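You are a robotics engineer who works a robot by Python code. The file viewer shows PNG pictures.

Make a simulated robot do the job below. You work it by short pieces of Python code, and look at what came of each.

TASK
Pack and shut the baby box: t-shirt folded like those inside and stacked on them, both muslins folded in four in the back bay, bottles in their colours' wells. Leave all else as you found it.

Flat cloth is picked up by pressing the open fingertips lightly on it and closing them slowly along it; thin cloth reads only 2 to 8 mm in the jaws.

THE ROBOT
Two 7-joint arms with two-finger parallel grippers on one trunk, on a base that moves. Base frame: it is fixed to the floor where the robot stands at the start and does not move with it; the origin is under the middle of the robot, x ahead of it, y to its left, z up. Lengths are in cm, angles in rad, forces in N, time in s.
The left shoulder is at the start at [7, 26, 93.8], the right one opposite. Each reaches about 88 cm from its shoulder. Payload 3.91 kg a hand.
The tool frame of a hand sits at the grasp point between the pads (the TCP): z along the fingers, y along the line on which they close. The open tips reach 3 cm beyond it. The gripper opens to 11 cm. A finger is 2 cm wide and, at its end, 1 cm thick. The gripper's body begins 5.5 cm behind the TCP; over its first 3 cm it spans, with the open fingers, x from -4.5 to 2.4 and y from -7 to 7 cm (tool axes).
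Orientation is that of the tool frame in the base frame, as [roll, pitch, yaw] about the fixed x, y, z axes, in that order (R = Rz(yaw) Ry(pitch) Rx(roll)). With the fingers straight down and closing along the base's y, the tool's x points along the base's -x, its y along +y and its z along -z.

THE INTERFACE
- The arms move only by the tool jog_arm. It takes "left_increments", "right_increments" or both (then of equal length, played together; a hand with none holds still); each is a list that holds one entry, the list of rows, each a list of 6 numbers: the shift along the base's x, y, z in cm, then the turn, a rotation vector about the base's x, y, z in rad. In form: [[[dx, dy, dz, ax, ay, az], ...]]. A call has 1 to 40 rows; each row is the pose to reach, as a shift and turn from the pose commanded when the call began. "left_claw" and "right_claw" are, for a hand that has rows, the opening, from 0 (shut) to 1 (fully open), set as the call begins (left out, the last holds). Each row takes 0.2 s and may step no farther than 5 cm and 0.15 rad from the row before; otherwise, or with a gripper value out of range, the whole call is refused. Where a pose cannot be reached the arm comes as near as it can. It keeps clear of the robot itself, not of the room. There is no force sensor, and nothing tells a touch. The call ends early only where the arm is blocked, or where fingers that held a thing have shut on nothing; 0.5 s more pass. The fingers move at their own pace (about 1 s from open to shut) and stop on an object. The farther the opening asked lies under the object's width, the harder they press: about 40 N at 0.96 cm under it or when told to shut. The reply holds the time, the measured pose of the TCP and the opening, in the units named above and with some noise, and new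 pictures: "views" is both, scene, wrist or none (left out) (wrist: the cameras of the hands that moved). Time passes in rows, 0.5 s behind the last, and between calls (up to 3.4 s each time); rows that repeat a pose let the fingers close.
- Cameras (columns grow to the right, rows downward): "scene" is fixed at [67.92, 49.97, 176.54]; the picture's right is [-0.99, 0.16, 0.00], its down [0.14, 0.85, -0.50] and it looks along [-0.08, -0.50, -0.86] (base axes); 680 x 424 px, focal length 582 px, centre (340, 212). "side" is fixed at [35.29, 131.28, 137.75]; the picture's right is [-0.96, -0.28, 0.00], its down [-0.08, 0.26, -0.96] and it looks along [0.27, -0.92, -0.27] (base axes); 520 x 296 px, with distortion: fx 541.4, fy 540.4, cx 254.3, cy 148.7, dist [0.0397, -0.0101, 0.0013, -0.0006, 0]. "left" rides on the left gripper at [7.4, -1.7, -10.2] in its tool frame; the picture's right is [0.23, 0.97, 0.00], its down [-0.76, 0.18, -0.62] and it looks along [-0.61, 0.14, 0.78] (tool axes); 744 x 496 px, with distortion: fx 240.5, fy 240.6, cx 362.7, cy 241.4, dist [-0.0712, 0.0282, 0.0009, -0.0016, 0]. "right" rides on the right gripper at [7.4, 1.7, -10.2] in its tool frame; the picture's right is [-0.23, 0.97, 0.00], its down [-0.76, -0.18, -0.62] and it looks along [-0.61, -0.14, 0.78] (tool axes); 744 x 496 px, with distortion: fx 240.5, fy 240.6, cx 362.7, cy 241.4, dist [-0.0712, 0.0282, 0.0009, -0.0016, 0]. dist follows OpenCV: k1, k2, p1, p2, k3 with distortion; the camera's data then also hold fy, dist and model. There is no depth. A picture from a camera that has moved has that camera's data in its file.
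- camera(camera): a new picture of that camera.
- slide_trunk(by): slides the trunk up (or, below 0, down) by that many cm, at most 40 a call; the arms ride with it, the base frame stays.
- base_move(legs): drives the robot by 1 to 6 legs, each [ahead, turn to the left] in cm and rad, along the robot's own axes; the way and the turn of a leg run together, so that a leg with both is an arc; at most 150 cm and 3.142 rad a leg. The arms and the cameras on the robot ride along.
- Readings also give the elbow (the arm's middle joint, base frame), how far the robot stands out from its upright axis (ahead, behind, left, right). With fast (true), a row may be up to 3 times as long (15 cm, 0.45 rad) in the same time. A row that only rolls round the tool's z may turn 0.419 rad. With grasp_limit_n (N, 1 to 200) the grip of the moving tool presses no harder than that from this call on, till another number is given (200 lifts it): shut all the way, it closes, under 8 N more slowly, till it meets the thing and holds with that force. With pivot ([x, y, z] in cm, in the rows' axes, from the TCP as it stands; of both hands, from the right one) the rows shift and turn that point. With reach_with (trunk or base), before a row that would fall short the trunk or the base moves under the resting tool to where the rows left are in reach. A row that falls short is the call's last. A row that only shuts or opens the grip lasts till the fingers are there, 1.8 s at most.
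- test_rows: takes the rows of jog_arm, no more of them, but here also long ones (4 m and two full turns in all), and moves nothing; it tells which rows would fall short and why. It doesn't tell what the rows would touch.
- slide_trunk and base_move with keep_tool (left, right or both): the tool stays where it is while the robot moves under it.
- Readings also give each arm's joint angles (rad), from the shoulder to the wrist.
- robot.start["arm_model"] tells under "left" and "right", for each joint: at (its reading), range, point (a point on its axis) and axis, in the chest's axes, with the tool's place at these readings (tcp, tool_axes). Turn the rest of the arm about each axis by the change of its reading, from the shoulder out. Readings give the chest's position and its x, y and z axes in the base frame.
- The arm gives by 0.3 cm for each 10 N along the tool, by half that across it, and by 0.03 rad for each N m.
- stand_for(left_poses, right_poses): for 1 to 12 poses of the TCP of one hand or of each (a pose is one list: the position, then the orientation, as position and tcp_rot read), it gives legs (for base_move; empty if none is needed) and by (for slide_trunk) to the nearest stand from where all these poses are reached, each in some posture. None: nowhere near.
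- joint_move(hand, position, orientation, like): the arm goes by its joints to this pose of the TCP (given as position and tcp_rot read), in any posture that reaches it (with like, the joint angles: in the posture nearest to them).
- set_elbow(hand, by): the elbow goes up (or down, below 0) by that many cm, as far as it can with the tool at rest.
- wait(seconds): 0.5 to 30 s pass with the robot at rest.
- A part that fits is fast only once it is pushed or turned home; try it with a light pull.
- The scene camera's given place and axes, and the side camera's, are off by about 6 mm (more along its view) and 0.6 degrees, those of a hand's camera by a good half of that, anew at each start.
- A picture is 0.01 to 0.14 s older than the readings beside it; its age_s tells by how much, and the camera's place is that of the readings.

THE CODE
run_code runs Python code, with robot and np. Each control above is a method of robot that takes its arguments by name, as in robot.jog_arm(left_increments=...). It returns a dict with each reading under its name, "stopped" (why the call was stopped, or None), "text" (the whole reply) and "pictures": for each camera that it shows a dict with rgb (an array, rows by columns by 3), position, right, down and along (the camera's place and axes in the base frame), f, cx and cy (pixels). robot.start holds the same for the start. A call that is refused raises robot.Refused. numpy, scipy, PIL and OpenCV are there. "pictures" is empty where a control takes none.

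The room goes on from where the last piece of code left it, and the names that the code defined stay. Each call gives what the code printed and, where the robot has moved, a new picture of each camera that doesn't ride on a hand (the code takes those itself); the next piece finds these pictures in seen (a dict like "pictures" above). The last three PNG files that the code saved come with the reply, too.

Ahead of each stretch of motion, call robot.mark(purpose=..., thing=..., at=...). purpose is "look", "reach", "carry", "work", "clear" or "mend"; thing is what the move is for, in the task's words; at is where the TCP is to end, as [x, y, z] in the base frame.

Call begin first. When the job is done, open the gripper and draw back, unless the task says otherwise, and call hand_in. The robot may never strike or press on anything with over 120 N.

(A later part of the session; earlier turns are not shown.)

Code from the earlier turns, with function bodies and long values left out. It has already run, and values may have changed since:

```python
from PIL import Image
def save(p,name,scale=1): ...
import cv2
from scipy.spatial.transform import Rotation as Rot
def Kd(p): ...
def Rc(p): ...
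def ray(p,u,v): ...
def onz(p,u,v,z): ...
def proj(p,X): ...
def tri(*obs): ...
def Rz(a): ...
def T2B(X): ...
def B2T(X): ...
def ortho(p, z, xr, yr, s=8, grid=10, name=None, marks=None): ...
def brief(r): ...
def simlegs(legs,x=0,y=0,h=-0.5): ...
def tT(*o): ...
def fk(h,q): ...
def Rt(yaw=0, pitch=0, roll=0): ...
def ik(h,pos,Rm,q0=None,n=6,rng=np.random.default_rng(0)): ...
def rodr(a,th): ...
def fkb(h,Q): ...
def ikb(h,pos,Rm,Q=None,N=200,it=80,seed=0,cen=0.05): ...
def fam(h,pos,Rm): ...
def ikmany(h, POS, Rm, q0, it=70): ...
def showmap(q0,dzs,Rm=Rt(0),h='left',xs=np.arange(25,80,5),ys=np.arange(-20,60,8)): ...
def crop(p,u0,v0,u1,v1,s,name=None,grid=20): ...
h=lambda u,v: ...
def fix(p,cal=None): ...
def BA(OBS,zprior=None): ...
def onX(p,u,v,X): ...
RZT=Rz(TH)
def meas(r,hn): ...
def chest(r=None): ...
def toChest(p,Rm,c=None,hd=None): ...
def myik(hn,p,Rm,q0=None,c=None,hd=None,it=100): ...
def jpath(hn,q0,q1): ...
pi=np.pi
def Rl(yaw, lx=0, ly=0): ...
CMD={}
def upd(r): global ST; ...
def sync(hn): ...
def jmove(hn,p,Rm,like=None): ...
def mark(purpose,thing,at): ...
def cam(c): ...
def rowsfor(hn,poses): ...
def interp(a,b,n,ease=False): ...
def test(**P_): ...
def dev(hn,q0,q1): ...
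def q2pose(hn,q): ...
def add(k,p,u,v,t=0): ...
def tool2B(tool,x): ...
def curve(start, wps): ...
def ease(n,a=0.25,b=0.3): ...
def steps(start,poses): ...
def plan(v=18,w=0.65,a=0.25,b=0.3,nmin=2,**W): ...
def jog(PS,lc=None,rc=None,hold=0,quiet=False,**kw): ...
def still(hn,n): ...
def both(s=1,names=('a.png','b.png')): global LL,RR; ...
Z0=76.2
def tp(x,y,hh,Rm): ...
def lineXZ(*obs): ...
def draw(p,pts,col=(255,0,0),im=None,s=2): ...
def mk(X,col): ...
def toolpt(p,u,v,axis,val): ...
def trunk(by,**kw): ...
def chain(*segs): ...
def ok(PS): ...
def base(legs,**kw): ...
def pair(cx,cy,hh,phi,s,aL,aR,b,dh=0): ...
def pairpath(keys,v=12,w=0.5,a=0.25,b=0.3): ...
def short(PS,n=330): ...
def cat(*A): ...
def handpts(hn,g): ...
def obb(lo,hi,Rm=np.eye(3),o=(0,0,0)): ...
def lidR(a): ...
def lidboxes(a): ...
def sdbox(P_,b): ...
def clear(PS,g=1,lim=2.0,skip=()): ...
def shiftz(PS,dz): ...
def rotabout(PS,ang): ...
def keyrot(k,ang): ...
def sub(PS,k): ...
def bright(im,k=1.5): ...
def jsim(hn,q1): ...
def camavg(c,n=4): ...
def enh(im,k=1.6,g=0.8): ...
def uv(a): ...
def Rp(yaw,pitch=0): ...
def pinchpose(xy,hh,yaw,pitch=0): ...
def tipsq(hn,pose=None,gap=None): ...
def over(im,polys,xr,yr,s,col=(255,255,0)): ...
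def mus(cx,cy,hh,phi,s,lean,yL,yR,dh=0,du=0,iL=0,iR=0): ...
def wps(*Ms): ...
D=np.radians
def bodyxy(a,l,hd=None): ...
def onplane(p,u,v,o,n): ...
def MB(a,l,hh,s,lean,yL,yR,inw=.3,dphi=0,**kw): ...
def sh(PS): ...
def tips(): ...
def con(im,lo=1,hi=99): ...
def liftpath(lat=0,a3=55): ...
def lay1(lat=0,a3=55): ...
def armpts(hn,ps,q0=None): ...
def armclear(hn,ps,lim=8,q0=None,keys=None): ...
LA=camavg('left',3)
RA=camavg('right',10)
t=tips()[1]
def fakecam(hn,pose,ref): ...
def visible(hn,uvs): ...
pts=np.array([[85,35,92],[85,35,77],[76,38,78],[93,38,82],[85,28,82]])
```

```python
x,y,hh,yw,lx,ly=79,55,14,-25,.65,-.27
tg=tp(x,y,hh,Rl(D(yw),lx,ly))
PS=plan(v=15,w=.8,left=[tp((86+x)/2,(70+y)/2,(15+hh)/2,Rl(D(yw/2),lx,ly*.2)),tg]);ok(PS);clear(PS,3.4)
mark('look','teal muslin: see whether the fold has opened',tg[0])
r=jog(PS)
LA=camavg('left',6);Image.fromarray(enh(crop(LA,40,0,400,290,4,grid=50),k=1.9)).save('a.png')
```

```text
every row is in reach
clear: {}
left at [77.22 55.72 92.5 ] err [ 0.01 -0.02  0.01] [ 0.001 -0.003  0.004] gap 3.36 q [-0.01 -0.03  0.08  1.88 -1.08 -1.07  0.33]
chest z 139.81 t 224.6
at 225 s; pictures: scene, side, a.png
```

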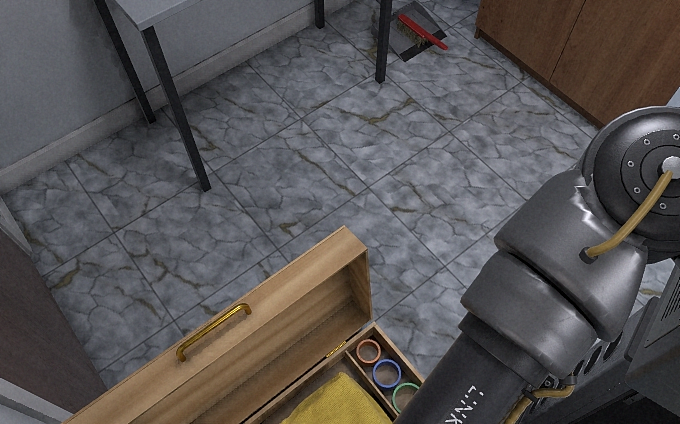

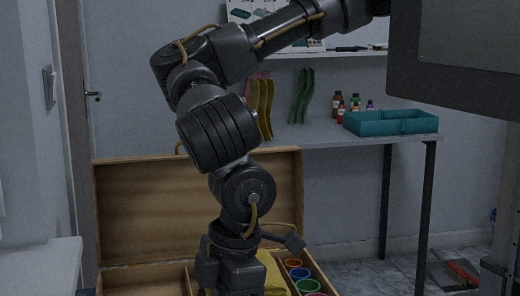

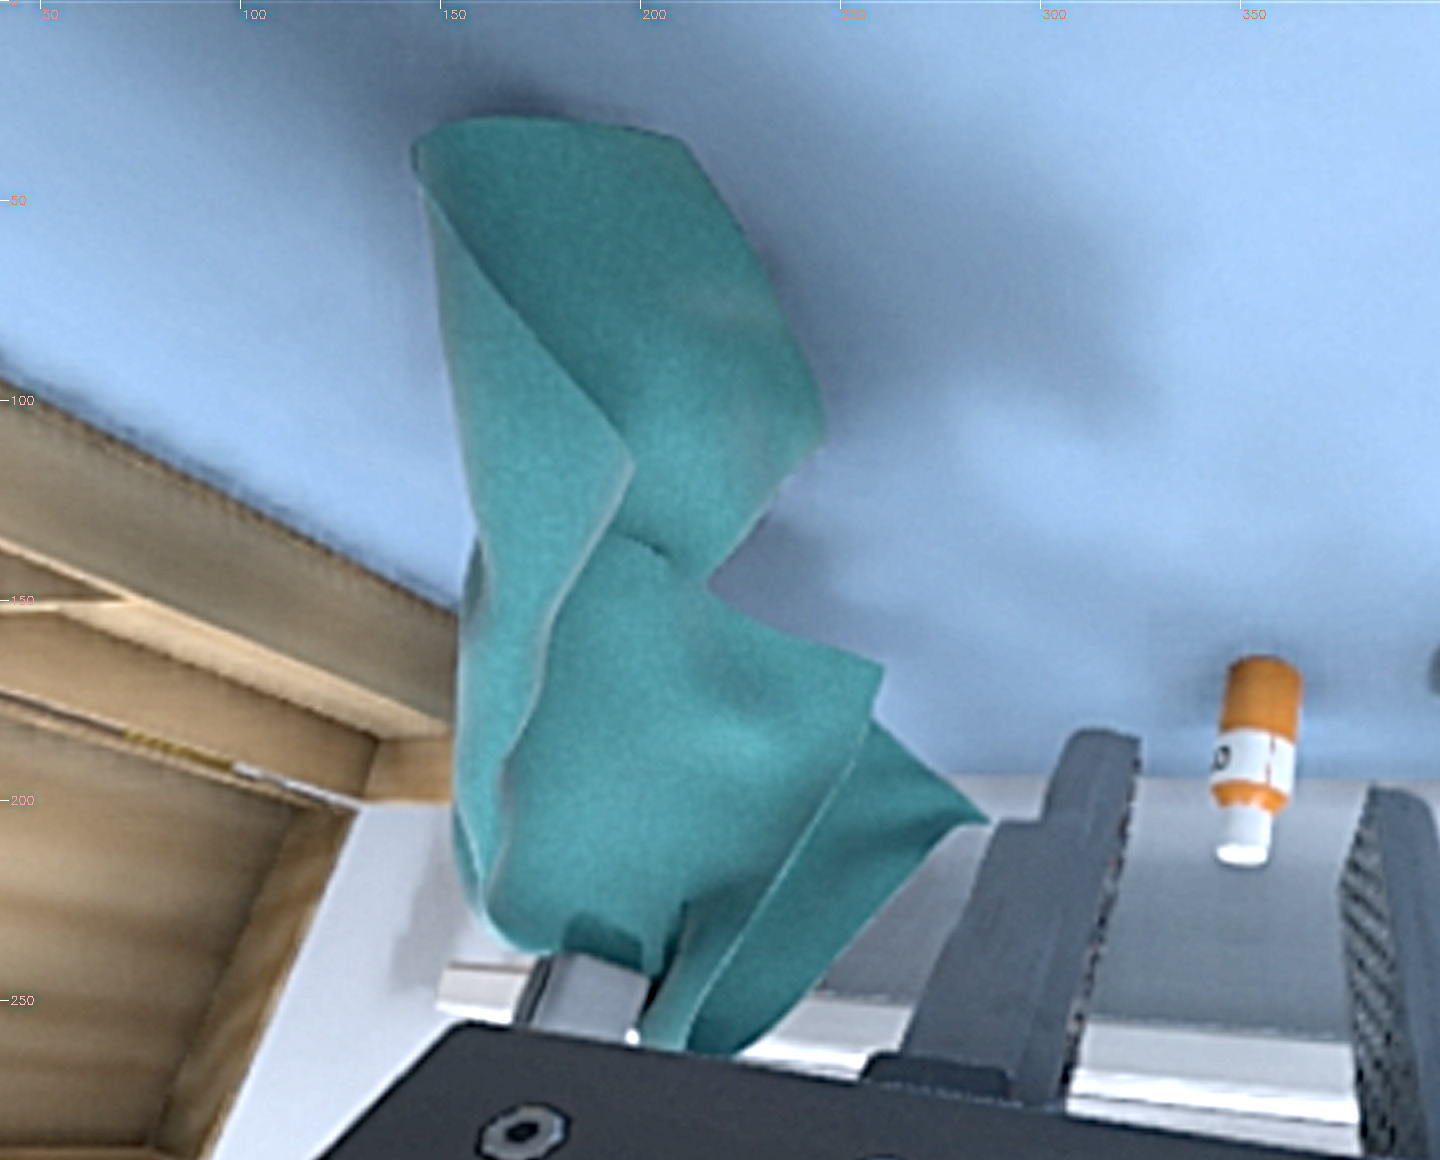

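```python
RA=camavg('right',6)
print('E',tT((LA,260.5,166.5),(RA,413,165)))
print('A',tT((LA,287,205),(RA,420,222)))
print('E/A cross',tT((LA,260.5,166.5),(RA,420,222)),tT((LA,287,205),(RA,413,165)))
fc=fakecam('right',(np.array([77.58,46.38,79.18]),Rt(0.465)),RA)
for nm,uvp in dict(farleft=(1080,494),nearleft=(1225,18),nearright=(219,349),farright=(508,607)).items(): print(nm,B2T(onz(fc,*h(*uvp),76.4)).round(1))
fc=fakecam('right',(np.array([77.53,46.71,84.17]),Rt(0.485)),RA)
for nm,uvp in dict(farleft=(1027,427),nearleft=(1108,68),nearright=(284,284),farright=(487,533)).items(): print('before',nm,B2T(onz(fc,*h(*uvp),76.4)).round(1))
im=enh(crop(LA,120,0,330,280,4,grid=0),k=1.9)[::-1,::-1];Image.fromarray(np.ascontiguousarray(im)).save('a.png')
```

```text
E (array([87.9, 39.9, 82.2]), [0.06, 0.06])
A (array([92.9, 41.1, 85.1]), [0.13, 0.13])
E/A cross (array([90.5, 40.1, 83.7]), [2.76, 2.76]) (array([88.7, 41.2, 84.9]), [2.71, 2.71])
farleft [77.6 58.7 76.4]
nearleft [66.9 53.3 76.4]
nearright [78.5 32.  76.4]
farright [88.3 39.4 76.4]
before farleft [77.5 59.9 76.4]
before nearleft [66.6 54.8 76.4]
before nearright [78.8 30.6 76.4]
before farright [89.7 37.2 76.4]
at 225 s; pictures: a.png
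```

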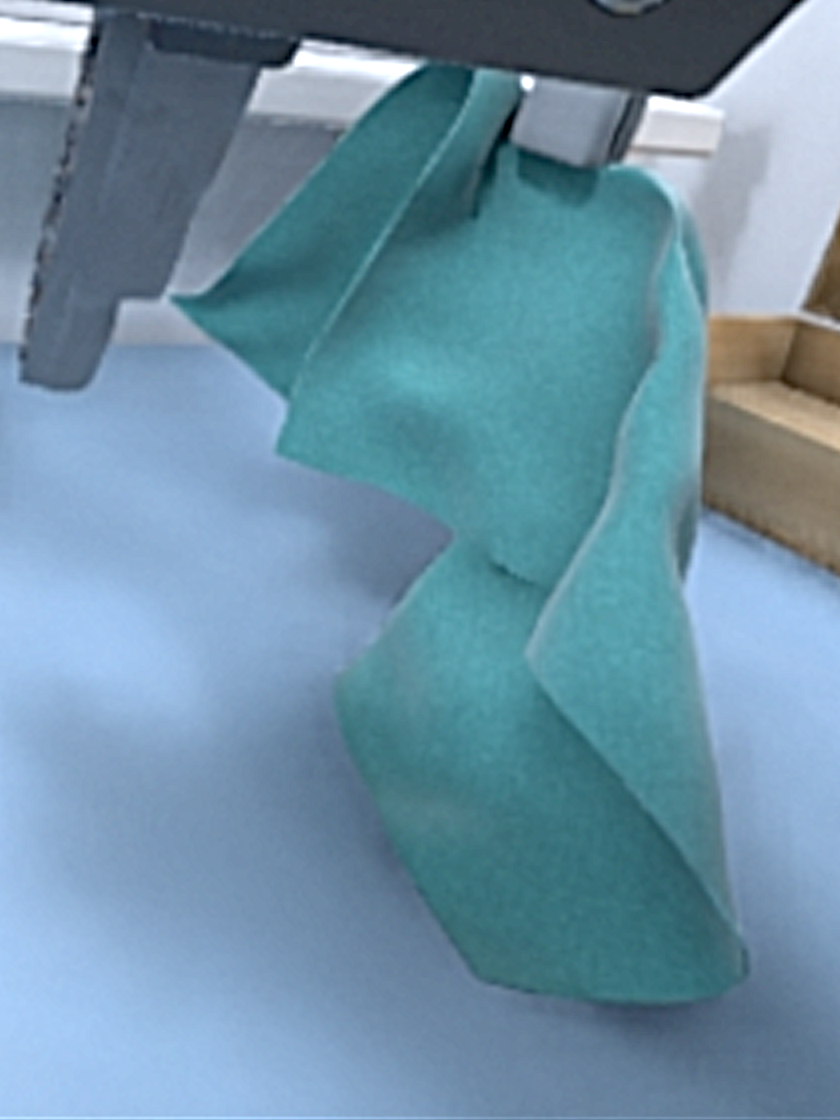

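```python
W=[tp(82,39.5,12.5,Rl(.45,.15,.1)),tp(80.3,37.5,7.5,Rl(.6,.12,.25)),tp(79.5,31.5,1.8,Rl(.65,.1,.35))]
PS=plan(v=10,w=.6,right=W);print(sh(PS),len(PS['right']));clear({**PS,'left':[CMD['left']]*len(PS['right'])},{'left':3.4,'right':.2})
```

```text
OK 15
clear: {}
at 225 s; pictures: scene, side
```

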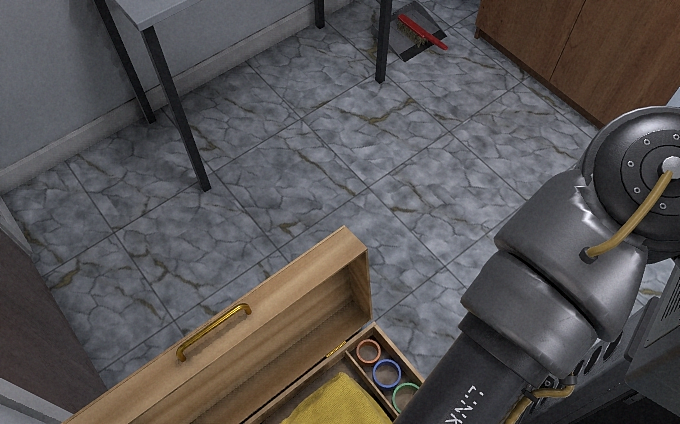

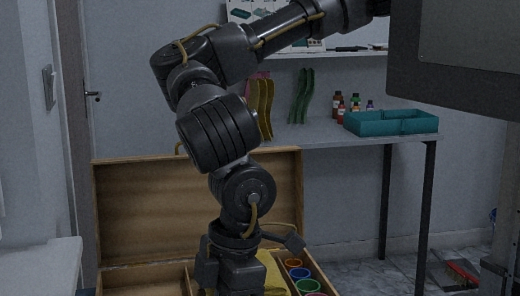

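```python
PS=plan(v=10,w=.6,right=W,left=[tp(82,51,9,Rl(D(-25),.25,-.15))]);ok(PS);clear(PS,{'left':3.4,'right':.2})
mark('mend','teal muslin: lay it down to take its corners again',W[-1][0])
r=jog(PS)
LA=camavg('left',4);RA=camavg('right',4)
save(LA,'a.png',2);save(RA,'b.png',2)
xr,yr=(64,98),(22,56)
Image.fromarray(np.hstack([enh(ortho(LA,76.4,xr,yr,s=22,grid=5),k=1.8),enh(ortho(RA,76.4,xr,yr,s=22,grid=5),k=1.8)])).save('c.png')
```

```text
every row is in reach
clear: {}
right at [79.17 30.53 80.83] err [-0.04  0.06  0.03] [-0.004  0.001 -0.002] gap 0.19 q [ 0.9   0.49 -1.87  1.62 -0.5  -0.57  1.99]
left at [81.21 51.47 88.06] err [-0.05  0.02 -0.01] [-0.002 -0.004  0.001] gap 3.36 q [ 0.24 -0.13 -0.08  1.49 -1.05 -1.46  0.43]
chest z 139.81 t 228.5
at 229 s; pictures: scene, side, a.png, b.png, c.png
```

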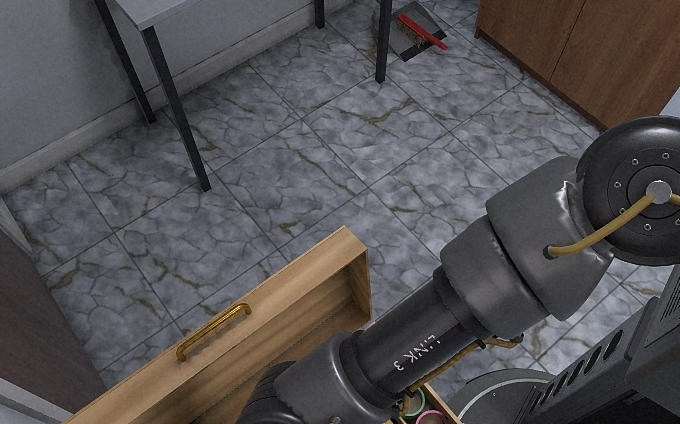

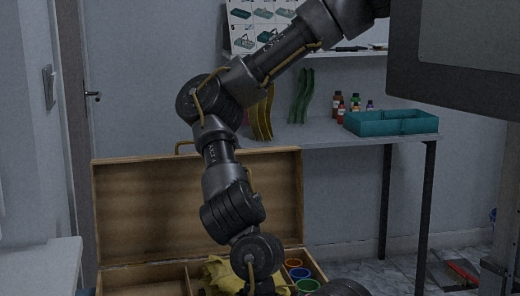

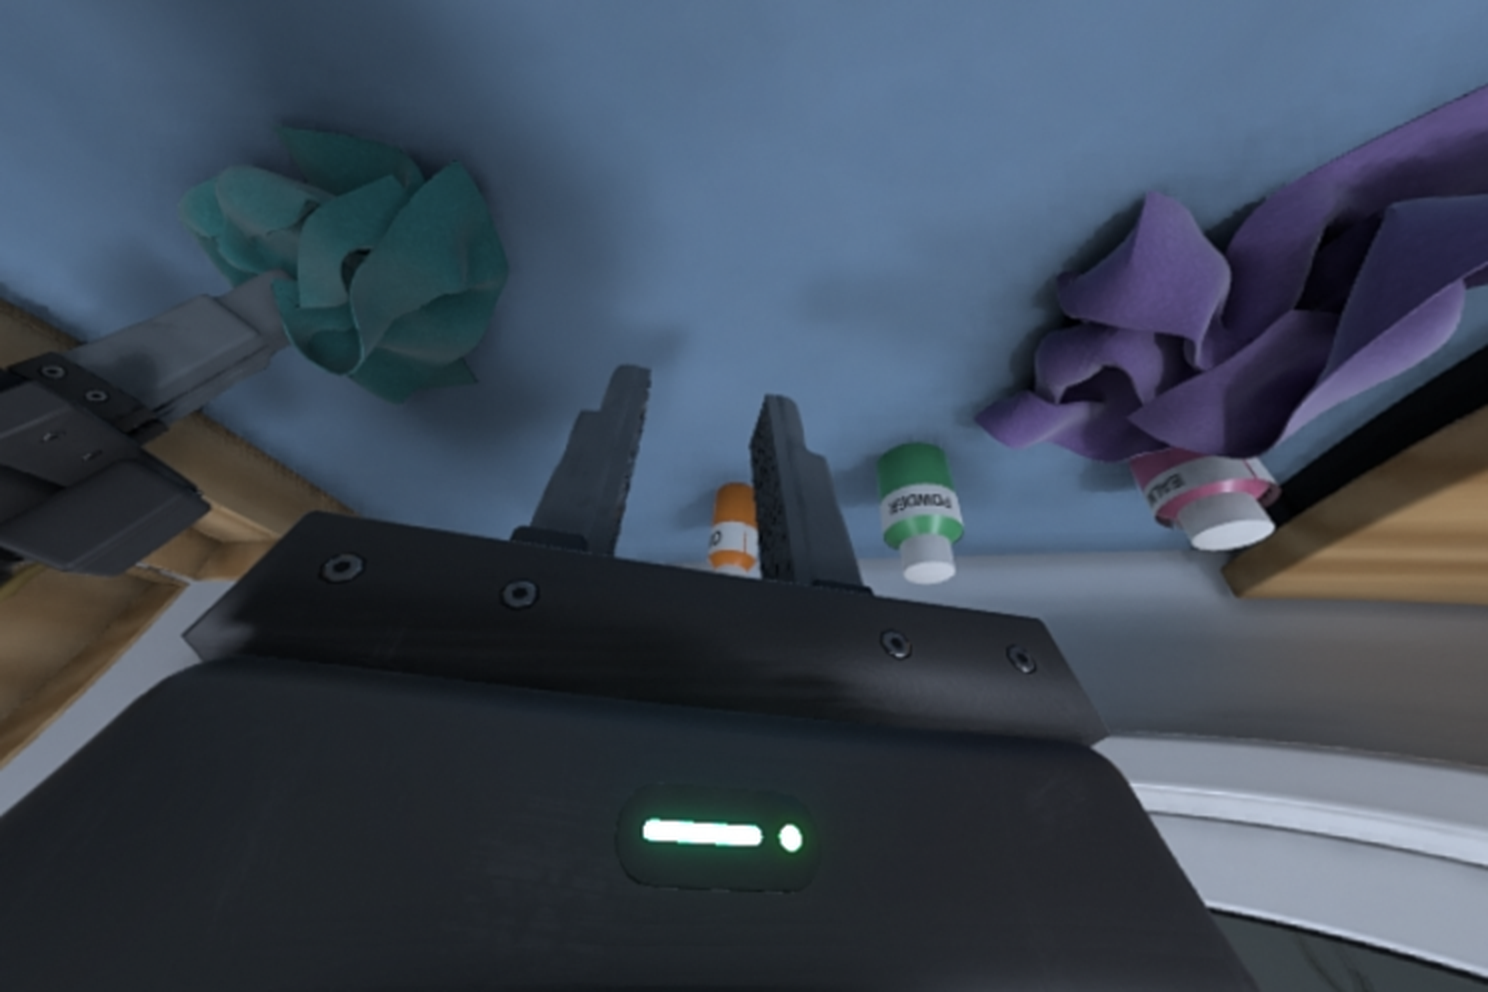

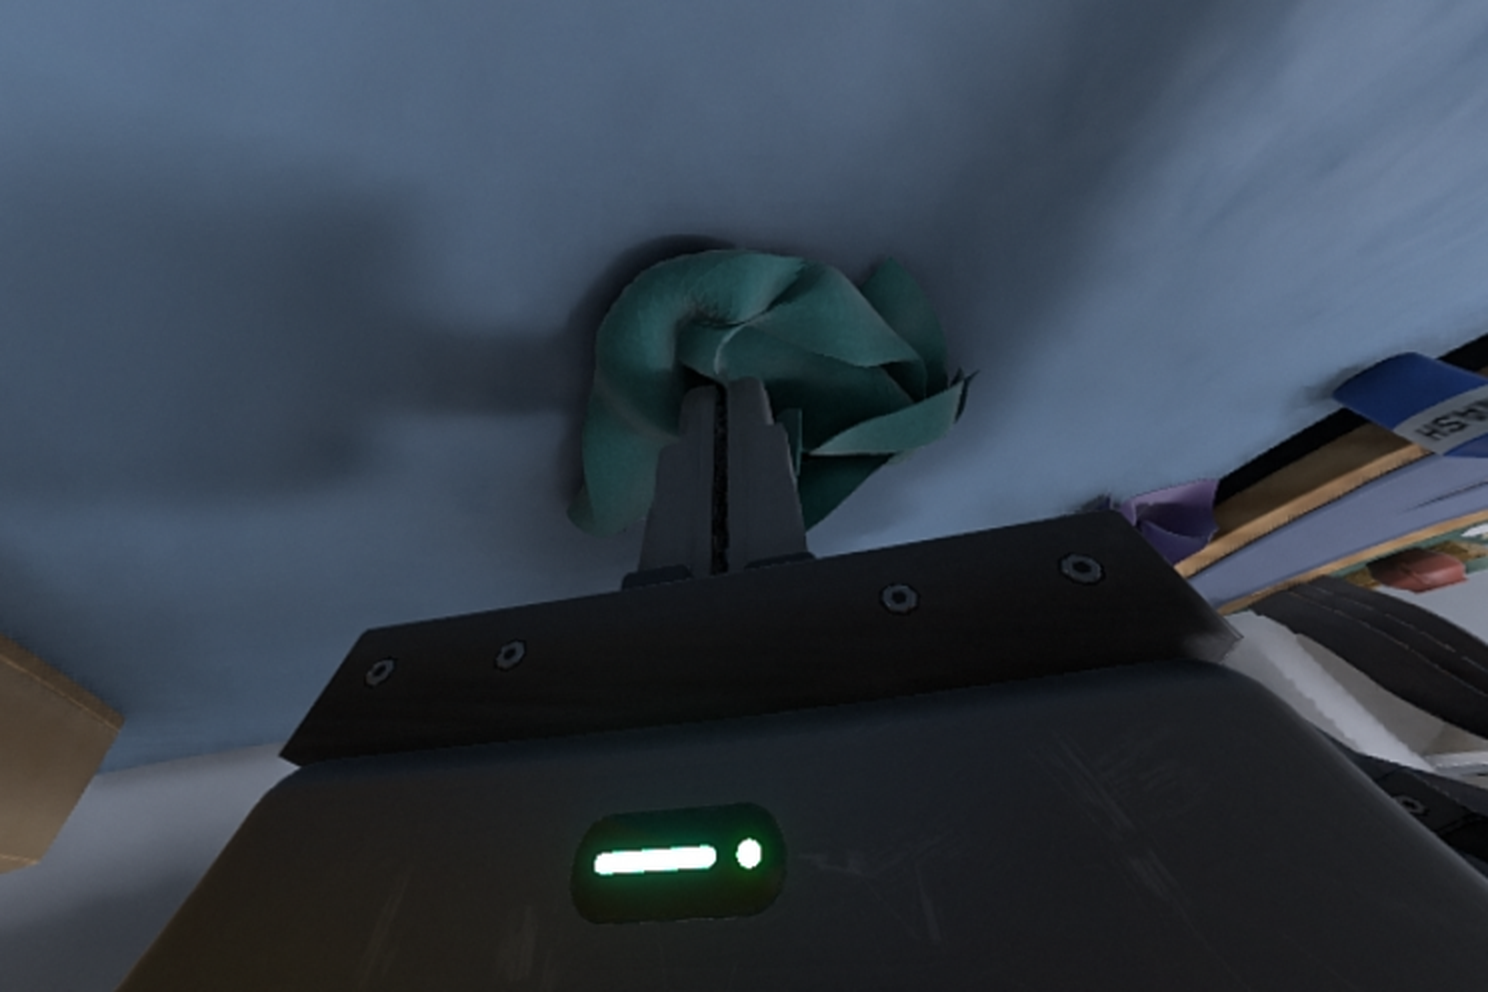

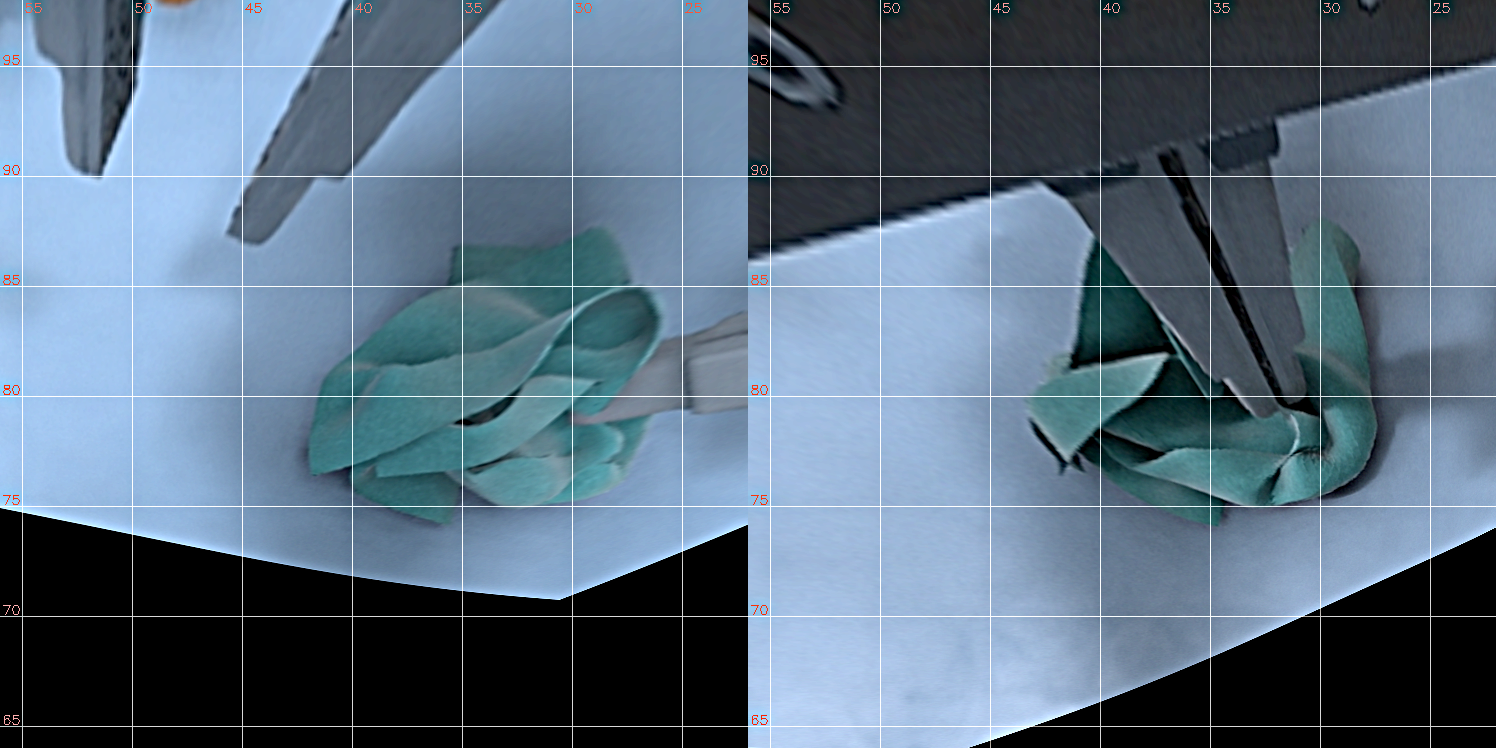

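```python
LA=camavg('left',10);RA=camavg('right',10)
Image.fromarray(enh(crop(LA,80,50,270,215,7,grid=20),k=2.6)).save('a.png')
Image.fromarray(enh(crop(RA,275,110,505,280,6,grid=20),k=2.6)).save('b.png')
```

```text
at 229 s; pictures: a.png, b.png
```

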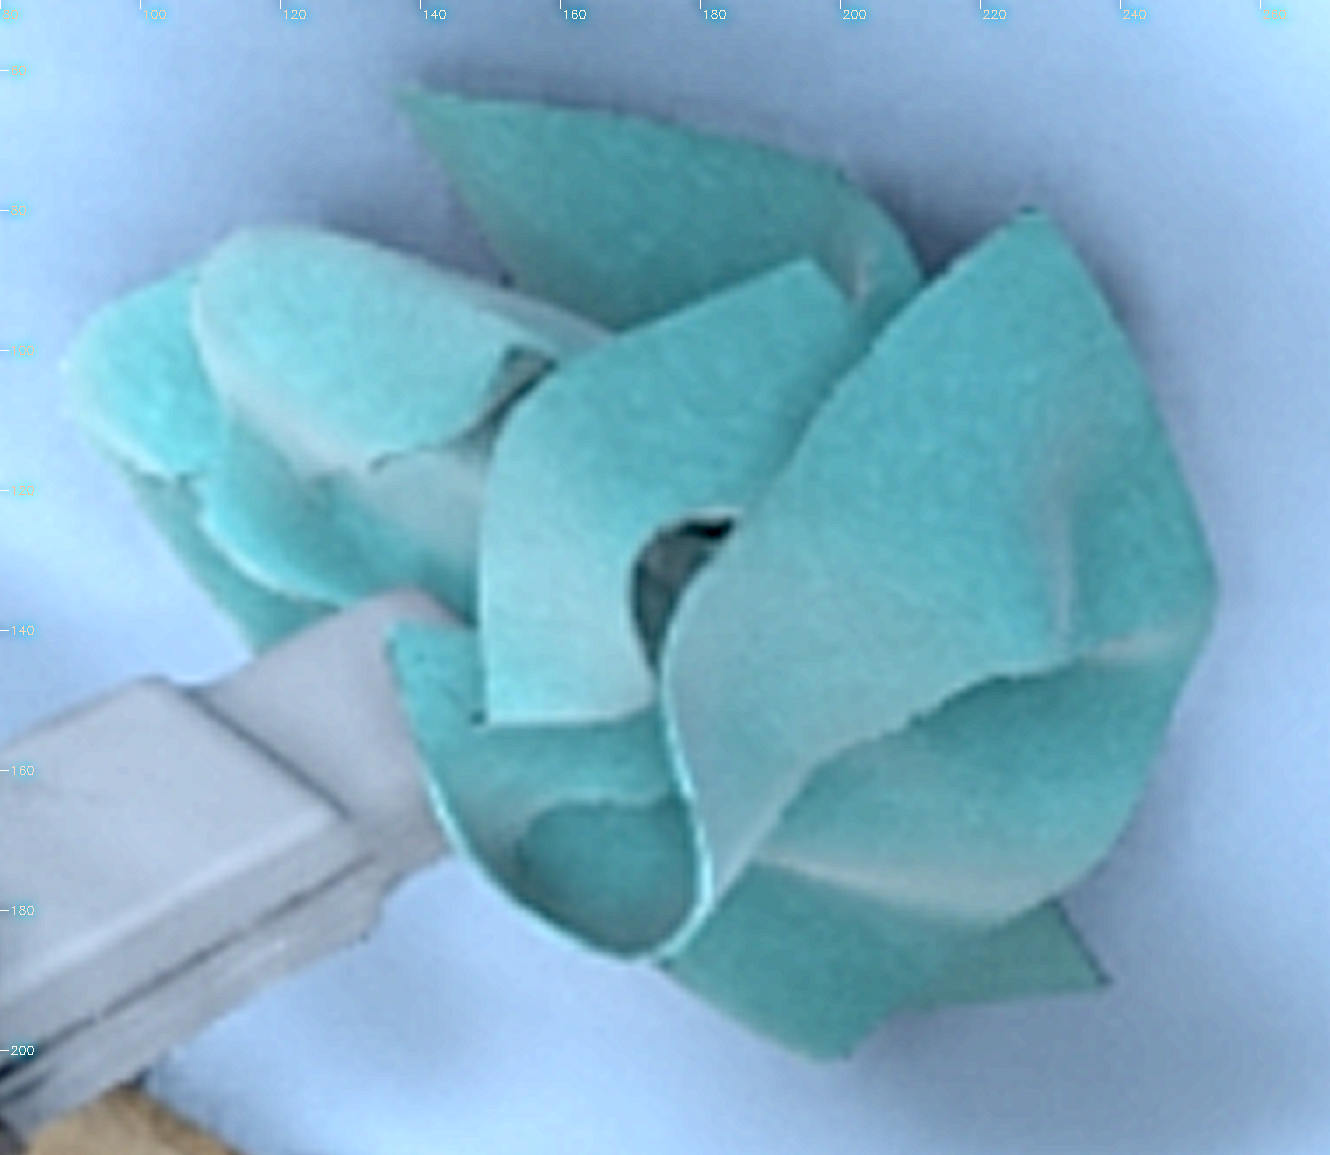

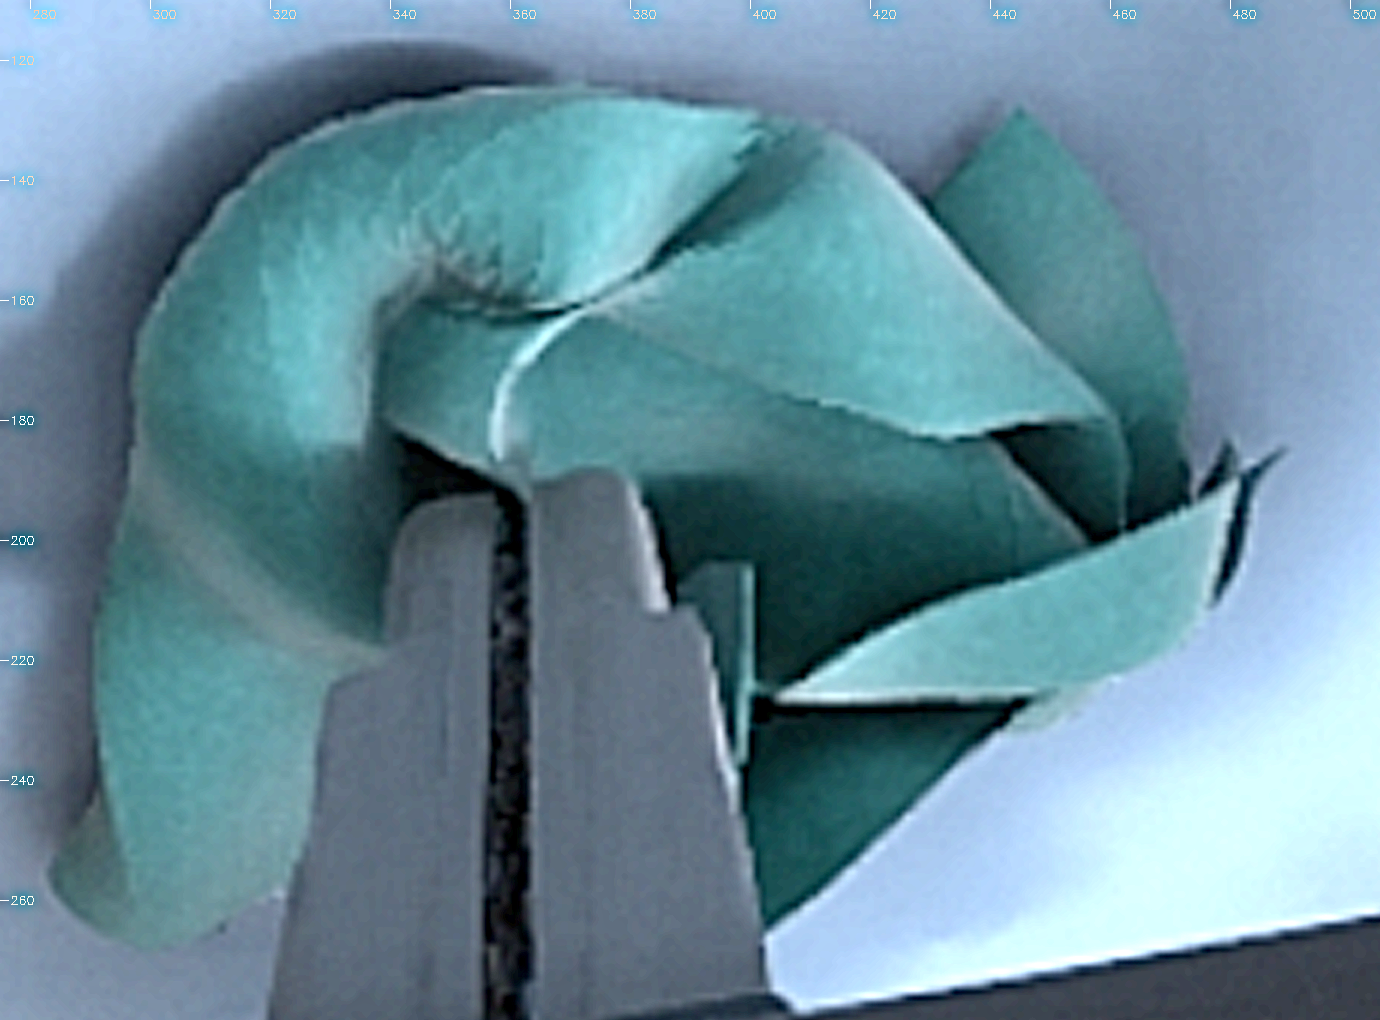

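```python
Lp=dict(t1=(228,80),t2=(195.5,87),t3=(211,89),c=(137,63),k=(150,153),w=(254,135),loop=(170,187),e=(138,140),k2=(172,152),m=(176,142),f=(232,143))
Rp=dict(a=(489,185),b=(480,183),c=(480,190),d=(461,181),e=(445,128),f=(398,204),g=(404,225),h=(478,211),i=(398,237),j=(440,183),k=(458,225))
for a_,ua in Lp.items():
    out=[]
    for b_,ub in Rp.items():
        X,e=tT((LA,*ua),(RA,*ub))
        if e[0]<.25 and X[2]>75.5: out.append((b_,X.tolist(),e[0]))
    print(a_,out)
print(B2T(np.array(LA['position'])).round(1),B2T(np.array(RA['position'])).round(1))
```

```text
t1 [('a', [76.4, 41.8, 76.4], 0.0), ('b', [76.6, 41.4, 75.9], 0.08)]
t2 [('a', [76.0, 39.9, 77.7], 0.06), ('b', [76.1, 39.5, 77.2], 0.01), ('c', [76.3, 39.7, 77.5], 0.22), ('d', [76.6, 38.7, 76.4], 0.23)]
t3 [('a', [76.3, 40.7, 77.2], 0.19), ('b', [76.5, 40.3, 76.8], 0.12), ('c', [76.7, 40.4, 77.0], 0.1), ('d', [77.0, 39.5, 75.8], 0.1)]
c [('e', [74.2, 35.1, 75.9], 0.02)]
k [('g', [79.1, 33.4, 79.6], 0.06)]
w [('k', [80.5, 41.7, 77.0], 0.08)]
loop []
e [('f', [78.2, 32.7, 79.0], 0.06), ('k', [77.4, 35.4, 81.0], 0.08)]
k2 [('g', [79.9, 34.4, 78.7], 0.02)]
m [('f', [79.5, 34.2, 77.3], 0.2), ('k', [78.4, 37.2, 79.9], 0.2)]
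f []
[71.9 54.9 95.4] [71.8 24.4 88.1]
at 229 s; pictures: none, as the robot has not moved
```

```python
HD=chest()[1]
def RB(yaw,fw,inl):
    # body frame: yaw (deg), tips leaning to the robot's left by inl, then forward by fw
    return Rz(HD)@Rot.from_rotvec([0,-fw,0]).as_matrix()@Rot.from_rotvec([inl,0,0]).as_matrix()@Rt(D(yaw))
def PB(a,l,hh,Rm): c=bodyxy(a,l);return tp(c[0],c[1],hh,Rm)
for hn in CMD:
    t=CMD[hn][0]+3*CMD[hn][1][:,2];c=chest()[0];print(hn,((t[:2]-c[:2])@uv(HD)).round(1),((t[:2]-c[:2])@uv(HD+pi/2)).round(1))
for fw in (0,.3):
  for il in (.9,1.1):
    WR=[PB(43,-11,10,RB(35,.15,.35)),PB(46,-9,24,RB(90,fw,.45))]
    WL=[PB(47,10,12,RB(-60,.3,-.55)),PB(44,9,20,RB(-90,fw,-il))]
    PS=plan(v=14,w=.7,right=WR,left=WL);print(fw,il,len(PS['left']),sh(PS));clear(PS,{'left':3.4,'right':.2})
    P2=chain(dict(v=14,w=.7,right=WR,left=WL),dict(v=14,w=.7,right=[WR[-1]],left=[PB(43,-1,17,RB(-90,fw,-il))]));print('   ',sh(P2));clear(P2,{'left':3.4,'right':.2})
```

```text
left 49.6 6.5
right 41.4 -11.4
0 0.9 14 OK
clear: {}
    OK
clear: {}
0 1.1 14 OK
clear: {}
    OK
clear: {}
0.3 0.9 15 OK
clear: {}
    OK
clear: {}
0.3 1.1 15 OK
clear: {}
    OK
clear: {}
at 229 s; pictures: scene, side
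```

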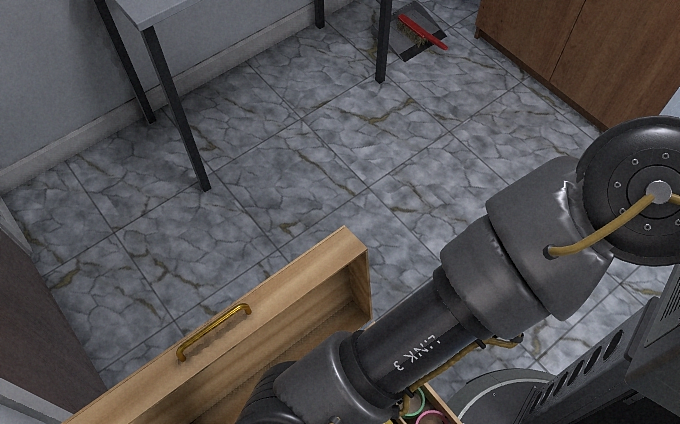

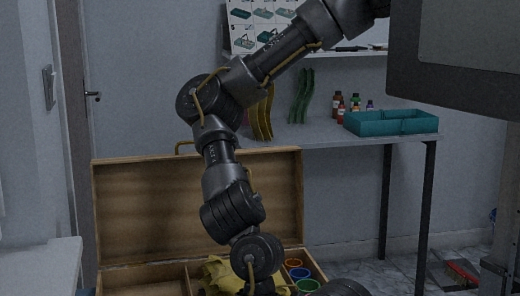

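```python
WR=[PB(43,-11,11,RB(35,.15,.35)),PB(46,-9,24,RB(85,.15,.4))]
WL=[PB(47,11,13,RB(-60,.3,-.55)),PB(43,12,21,RB(-80,.2,-.95))]
PS=plan(v=14,w=.7,right=WR,left=WL);ok(PS);clear(PS,{'left':3.4,'right':.2})
mark('mend','teal muslin: take an upper corner with the left hand',WL[-1][0])
r=jog(PS)
LA=camavg('left',6);RA=camavg('right',6)
Image.fromarray(enh(crop(LA,200,0,520,290,4,grid=20),k=2.0)).save('a.png')
Image.fromarray(enh(crop(RA,200,0,520,300,3,grid=20),k=2.0)).save('b.png')
```

```text
every row is in reach
clear: {}
right at [ 83.11  33.94 102.92] err [-0.02  0.04 -0.01] [ 0.002  0.003 -0.001] gap 0.19 q [ 1.43  0.54 -1.86  2.01 -0.84 -0.33  1.37]
left at [73.05 56.6  98.93] err [-0.    0.05  0.02] [-0.002 -0.    -0.001] gap 3.36 q [ 0.36  0.7  -0.62  1.86 -1.04 -0.05  0.55]
chest z 139.86 t 233.1
at 235 s; pictures: scene, side, a.png, b.png
```

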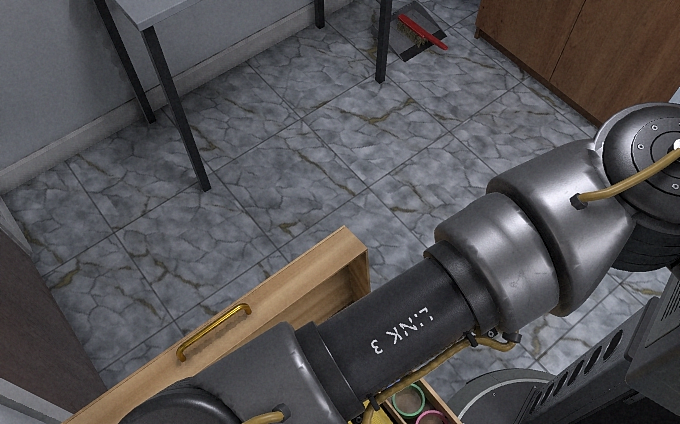

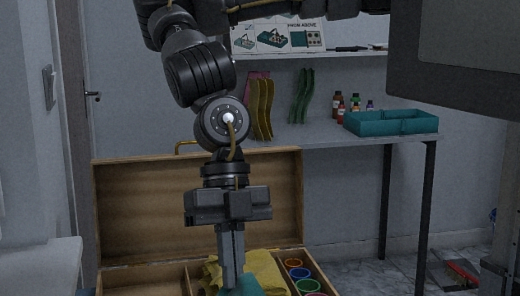

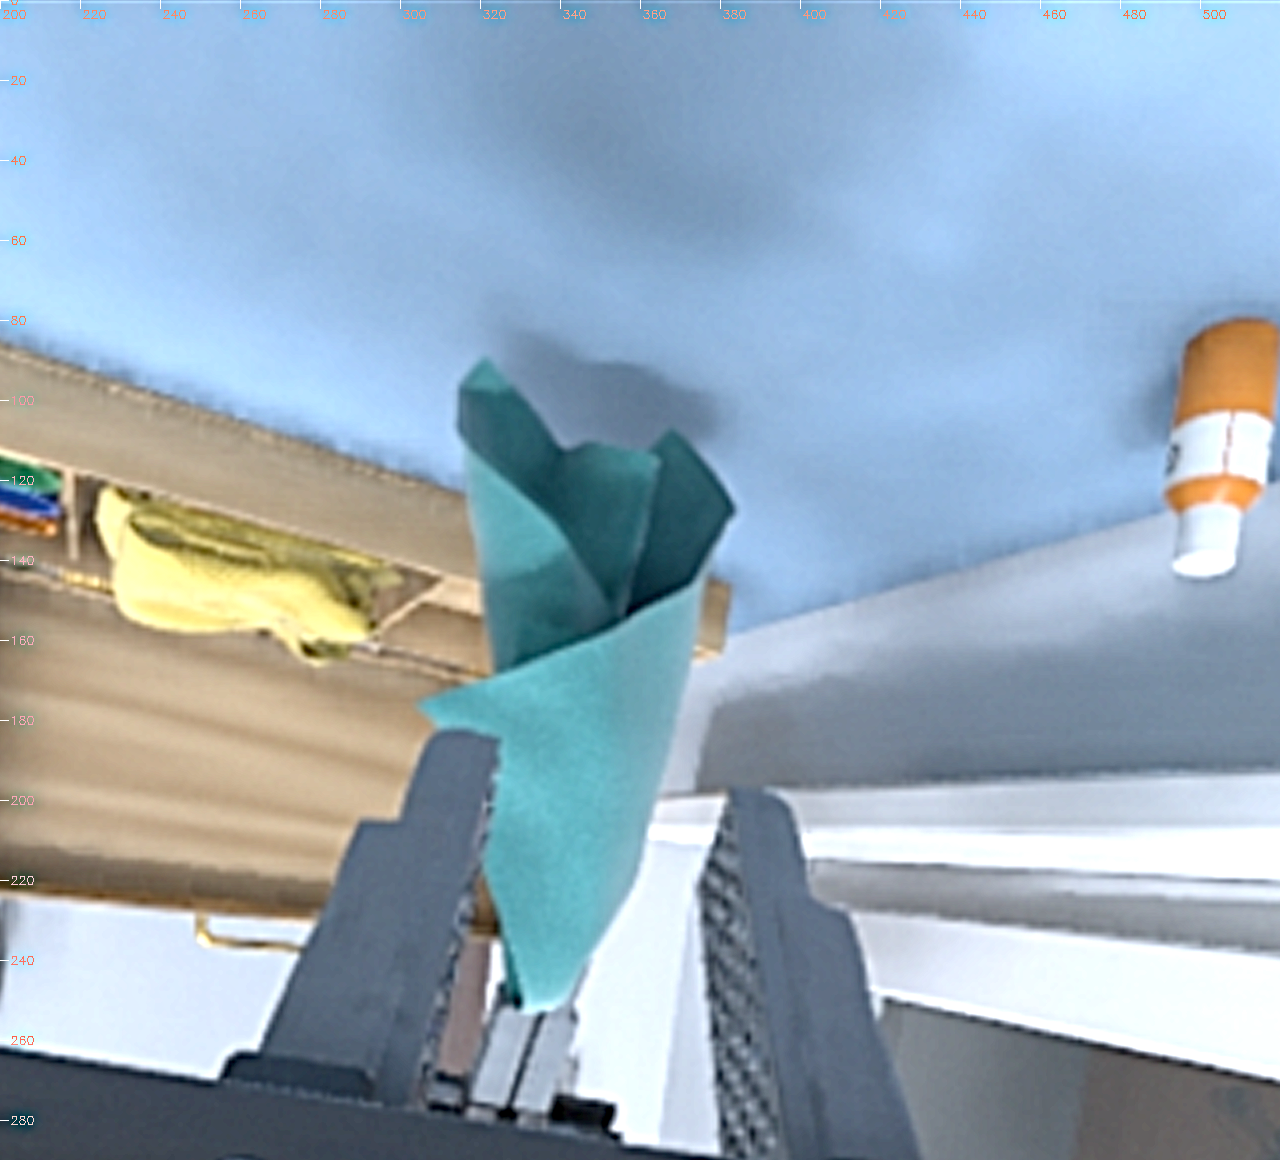

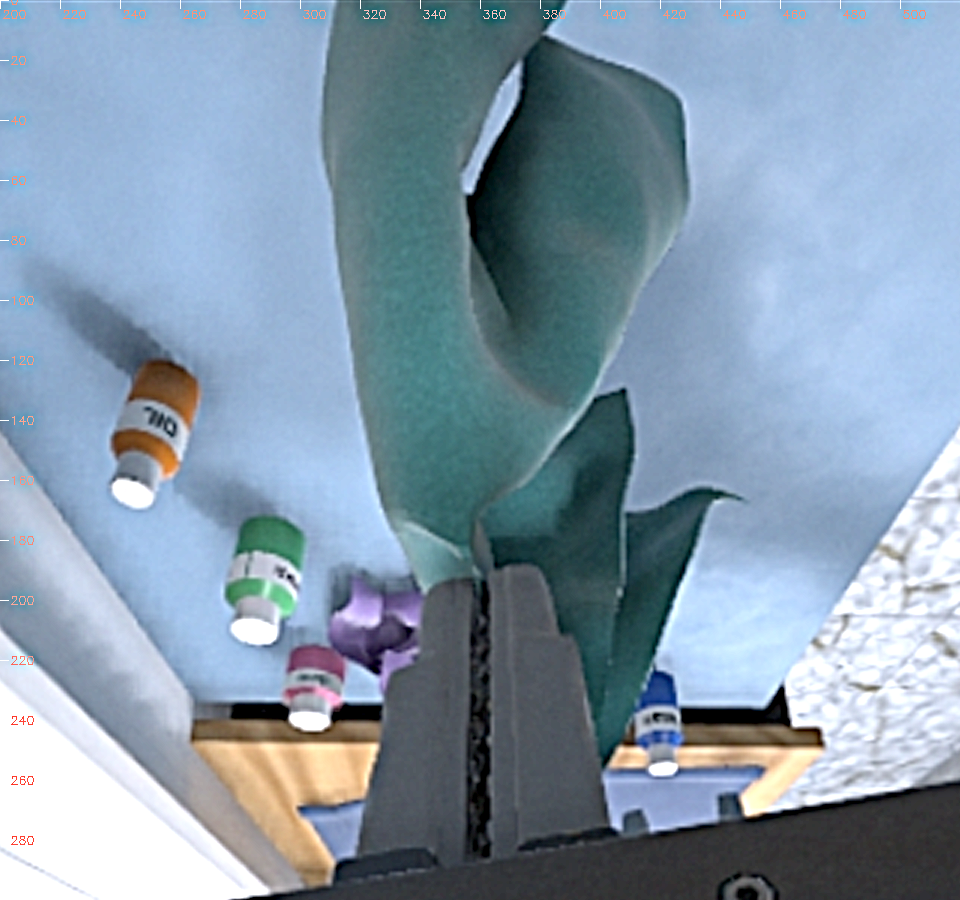

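```python
def toB(X):
    c=chest()[0];X=np.array(X,float);return np.array([(X[:2]-c[:2])@uv(HD),(X[:2]-c[:2])@uv(HD+pi/2),X[2]-Z0]).round(1)
X,e=tT((LA,304,176.3),(RA,447,166));print('A',X,toB(X),e)
def epi(p,u,v,q,im,u0,v0,s,col=(255,0,0),rng=(5,45)):
    o,w=ray(p,u,v);w=w/np.linalg.norm(w)
    for t in np.arange(*rng,1.0):
        a=proj(q,o+w*t)[0];cv2.circle(im,(int((a[0]-u0)*s),int((a[1]-v0)*s)),1 if t%5 else 3,col,-1)
im=enh(crop(LA,280,70,400,270,6,grid=20),k=2.0)
for (u,v),col in zip(((408,130),(433,163),(420,168),(409,171),(424,200),(410,235)),((255,0,0),(0,0,255),(255,255,0),(255,0,255),(0,0,0),(255,128,0))): epi(RA,u,v,LA,im,280,70,6,col)
Image.fromarray(im).save('a.png')
im=enh(crop(RA,350,100,470,280,6,grid=20),k=2.4)
for (u,v),col in zip(((324,168),(356,154),(309,182),(321,218),(330,250)),((255,0,0),(0,0,255),(255,255,0),(255,0,255),(0,0,0))): epi(LA,u,v,RA,im,350,100,6,col)
Image.fromarray(im).save('b.png')
print(toB(B2T(np.array(LA['position']))),toB(B2T(np.array(RA['position']))),[toB(t) for t in tips()])
```

```text
A [75.9 38.3 93.4] [39.9 -3.9 17.2] [0.21, 0.21]
[40.2 26.6 22.3] [ 42.5 -20.3  32.4] [array([43., 12., 21.]), array([46., -9., 24.])]
at 235 s; pictures: a.png, b.png
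```

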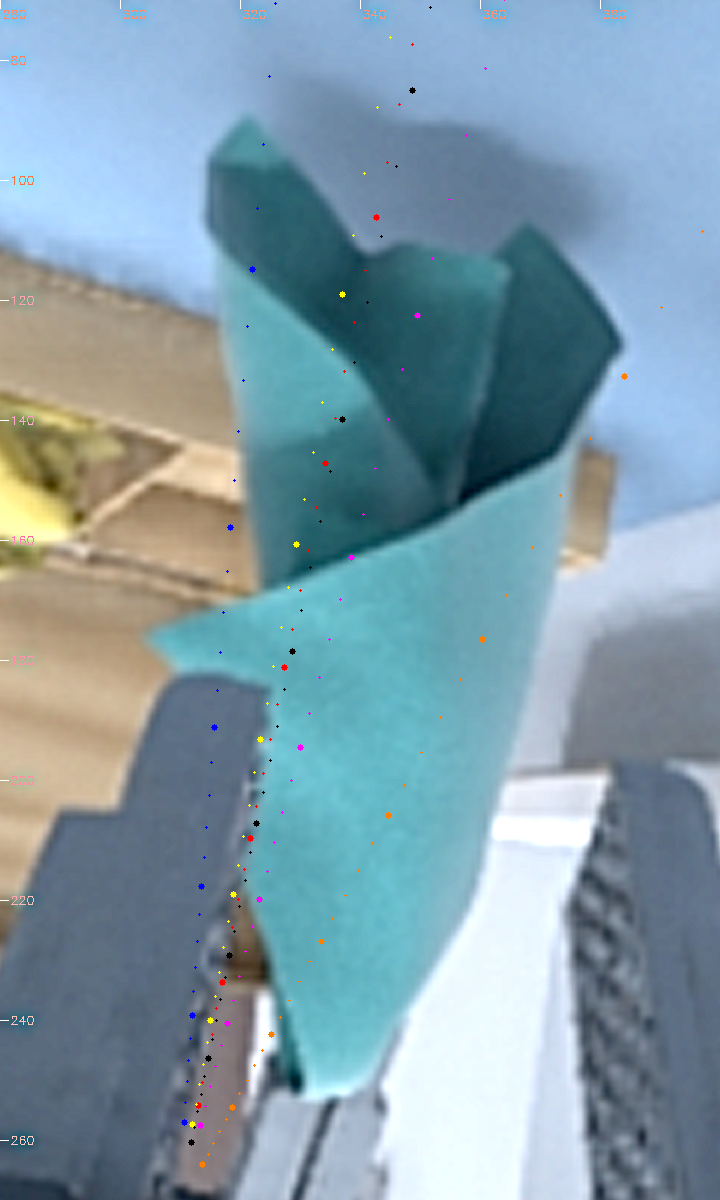

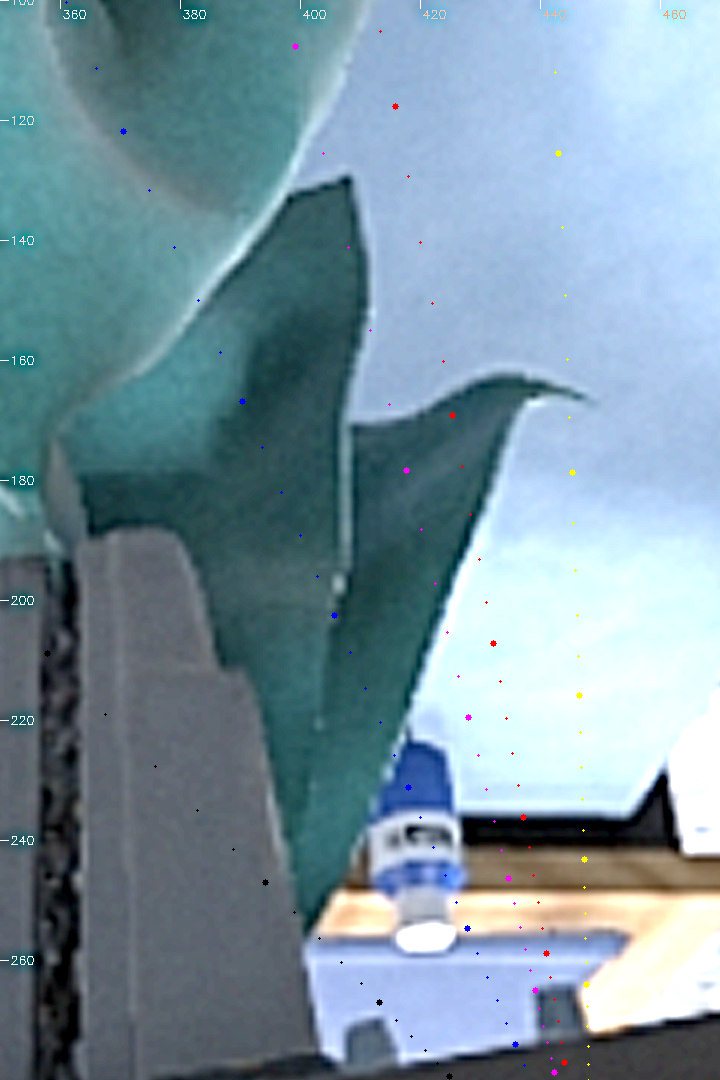

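```python
def fromB(b): c=bodyxy(b[0],b[1]);return np.array([c[0],c[1],Z0+b[2]])
def frame(z,x):
    z=np.array(z,float);z/=np.linalg.norm(z);x=np.array(x,float);x-=z*(x@z);x/=np.linalg.norm(x);return np.column_stack([x,np.cross(z,x),z])
def tpose(t,Rm): return (np.array(t,float)-3*Rm[:,2],Rm)
for ang in (-45,-60):
    Rr=Rz(D(ang));g0=tips()[1];g1=fromB((48,-9,24))
    Apt=g1+Rr@(X-g0);RR_=tpose(g1,Rr@CMD['right'][1])
    RL=Rr@Rz(HD)@frame((0.82,0.0,-0.57),(-0.45,0.45,-0.75))
    pre=tpose(Apt-4.5*RL[:,2]-1.0*RL[:,0],RL);fin=tpose(Apt+2.8*RL[:,2]-1.2*RL[:,0],RL)
    s1=dict(v=12,w=.6,left=[pre],right=[RR_]);PS=plan(**s1)
    print(ang,toB(Apt),len(PS['left']),sh(PS),sh(chain(s1,dict(v=6,left=[fin],right=[RR_]))));clear(chain(s1,dict(v=6,left=[fin],right=[RR_])),{'left':4,'right':.2})
    print((Rz(-HD)@RL).round(2))
```

```text
-45 [47.4 -1.1 17.2] 9 OK OK
clear: {}
[[-0.03  0.81  0.58]
 [ 0.68  0.44 -0.58]
 [-0.73  0.38 -0.57]]
-60 [49.5 -1.2 17.2] 12 OK OK
clear: {}
[[ 0.14  0.9   0.41]
 [ 0.67  0.22 -0.71]
 [-0.73  0.38 -0.57]]
at 235 s; pictures: scene, side
```

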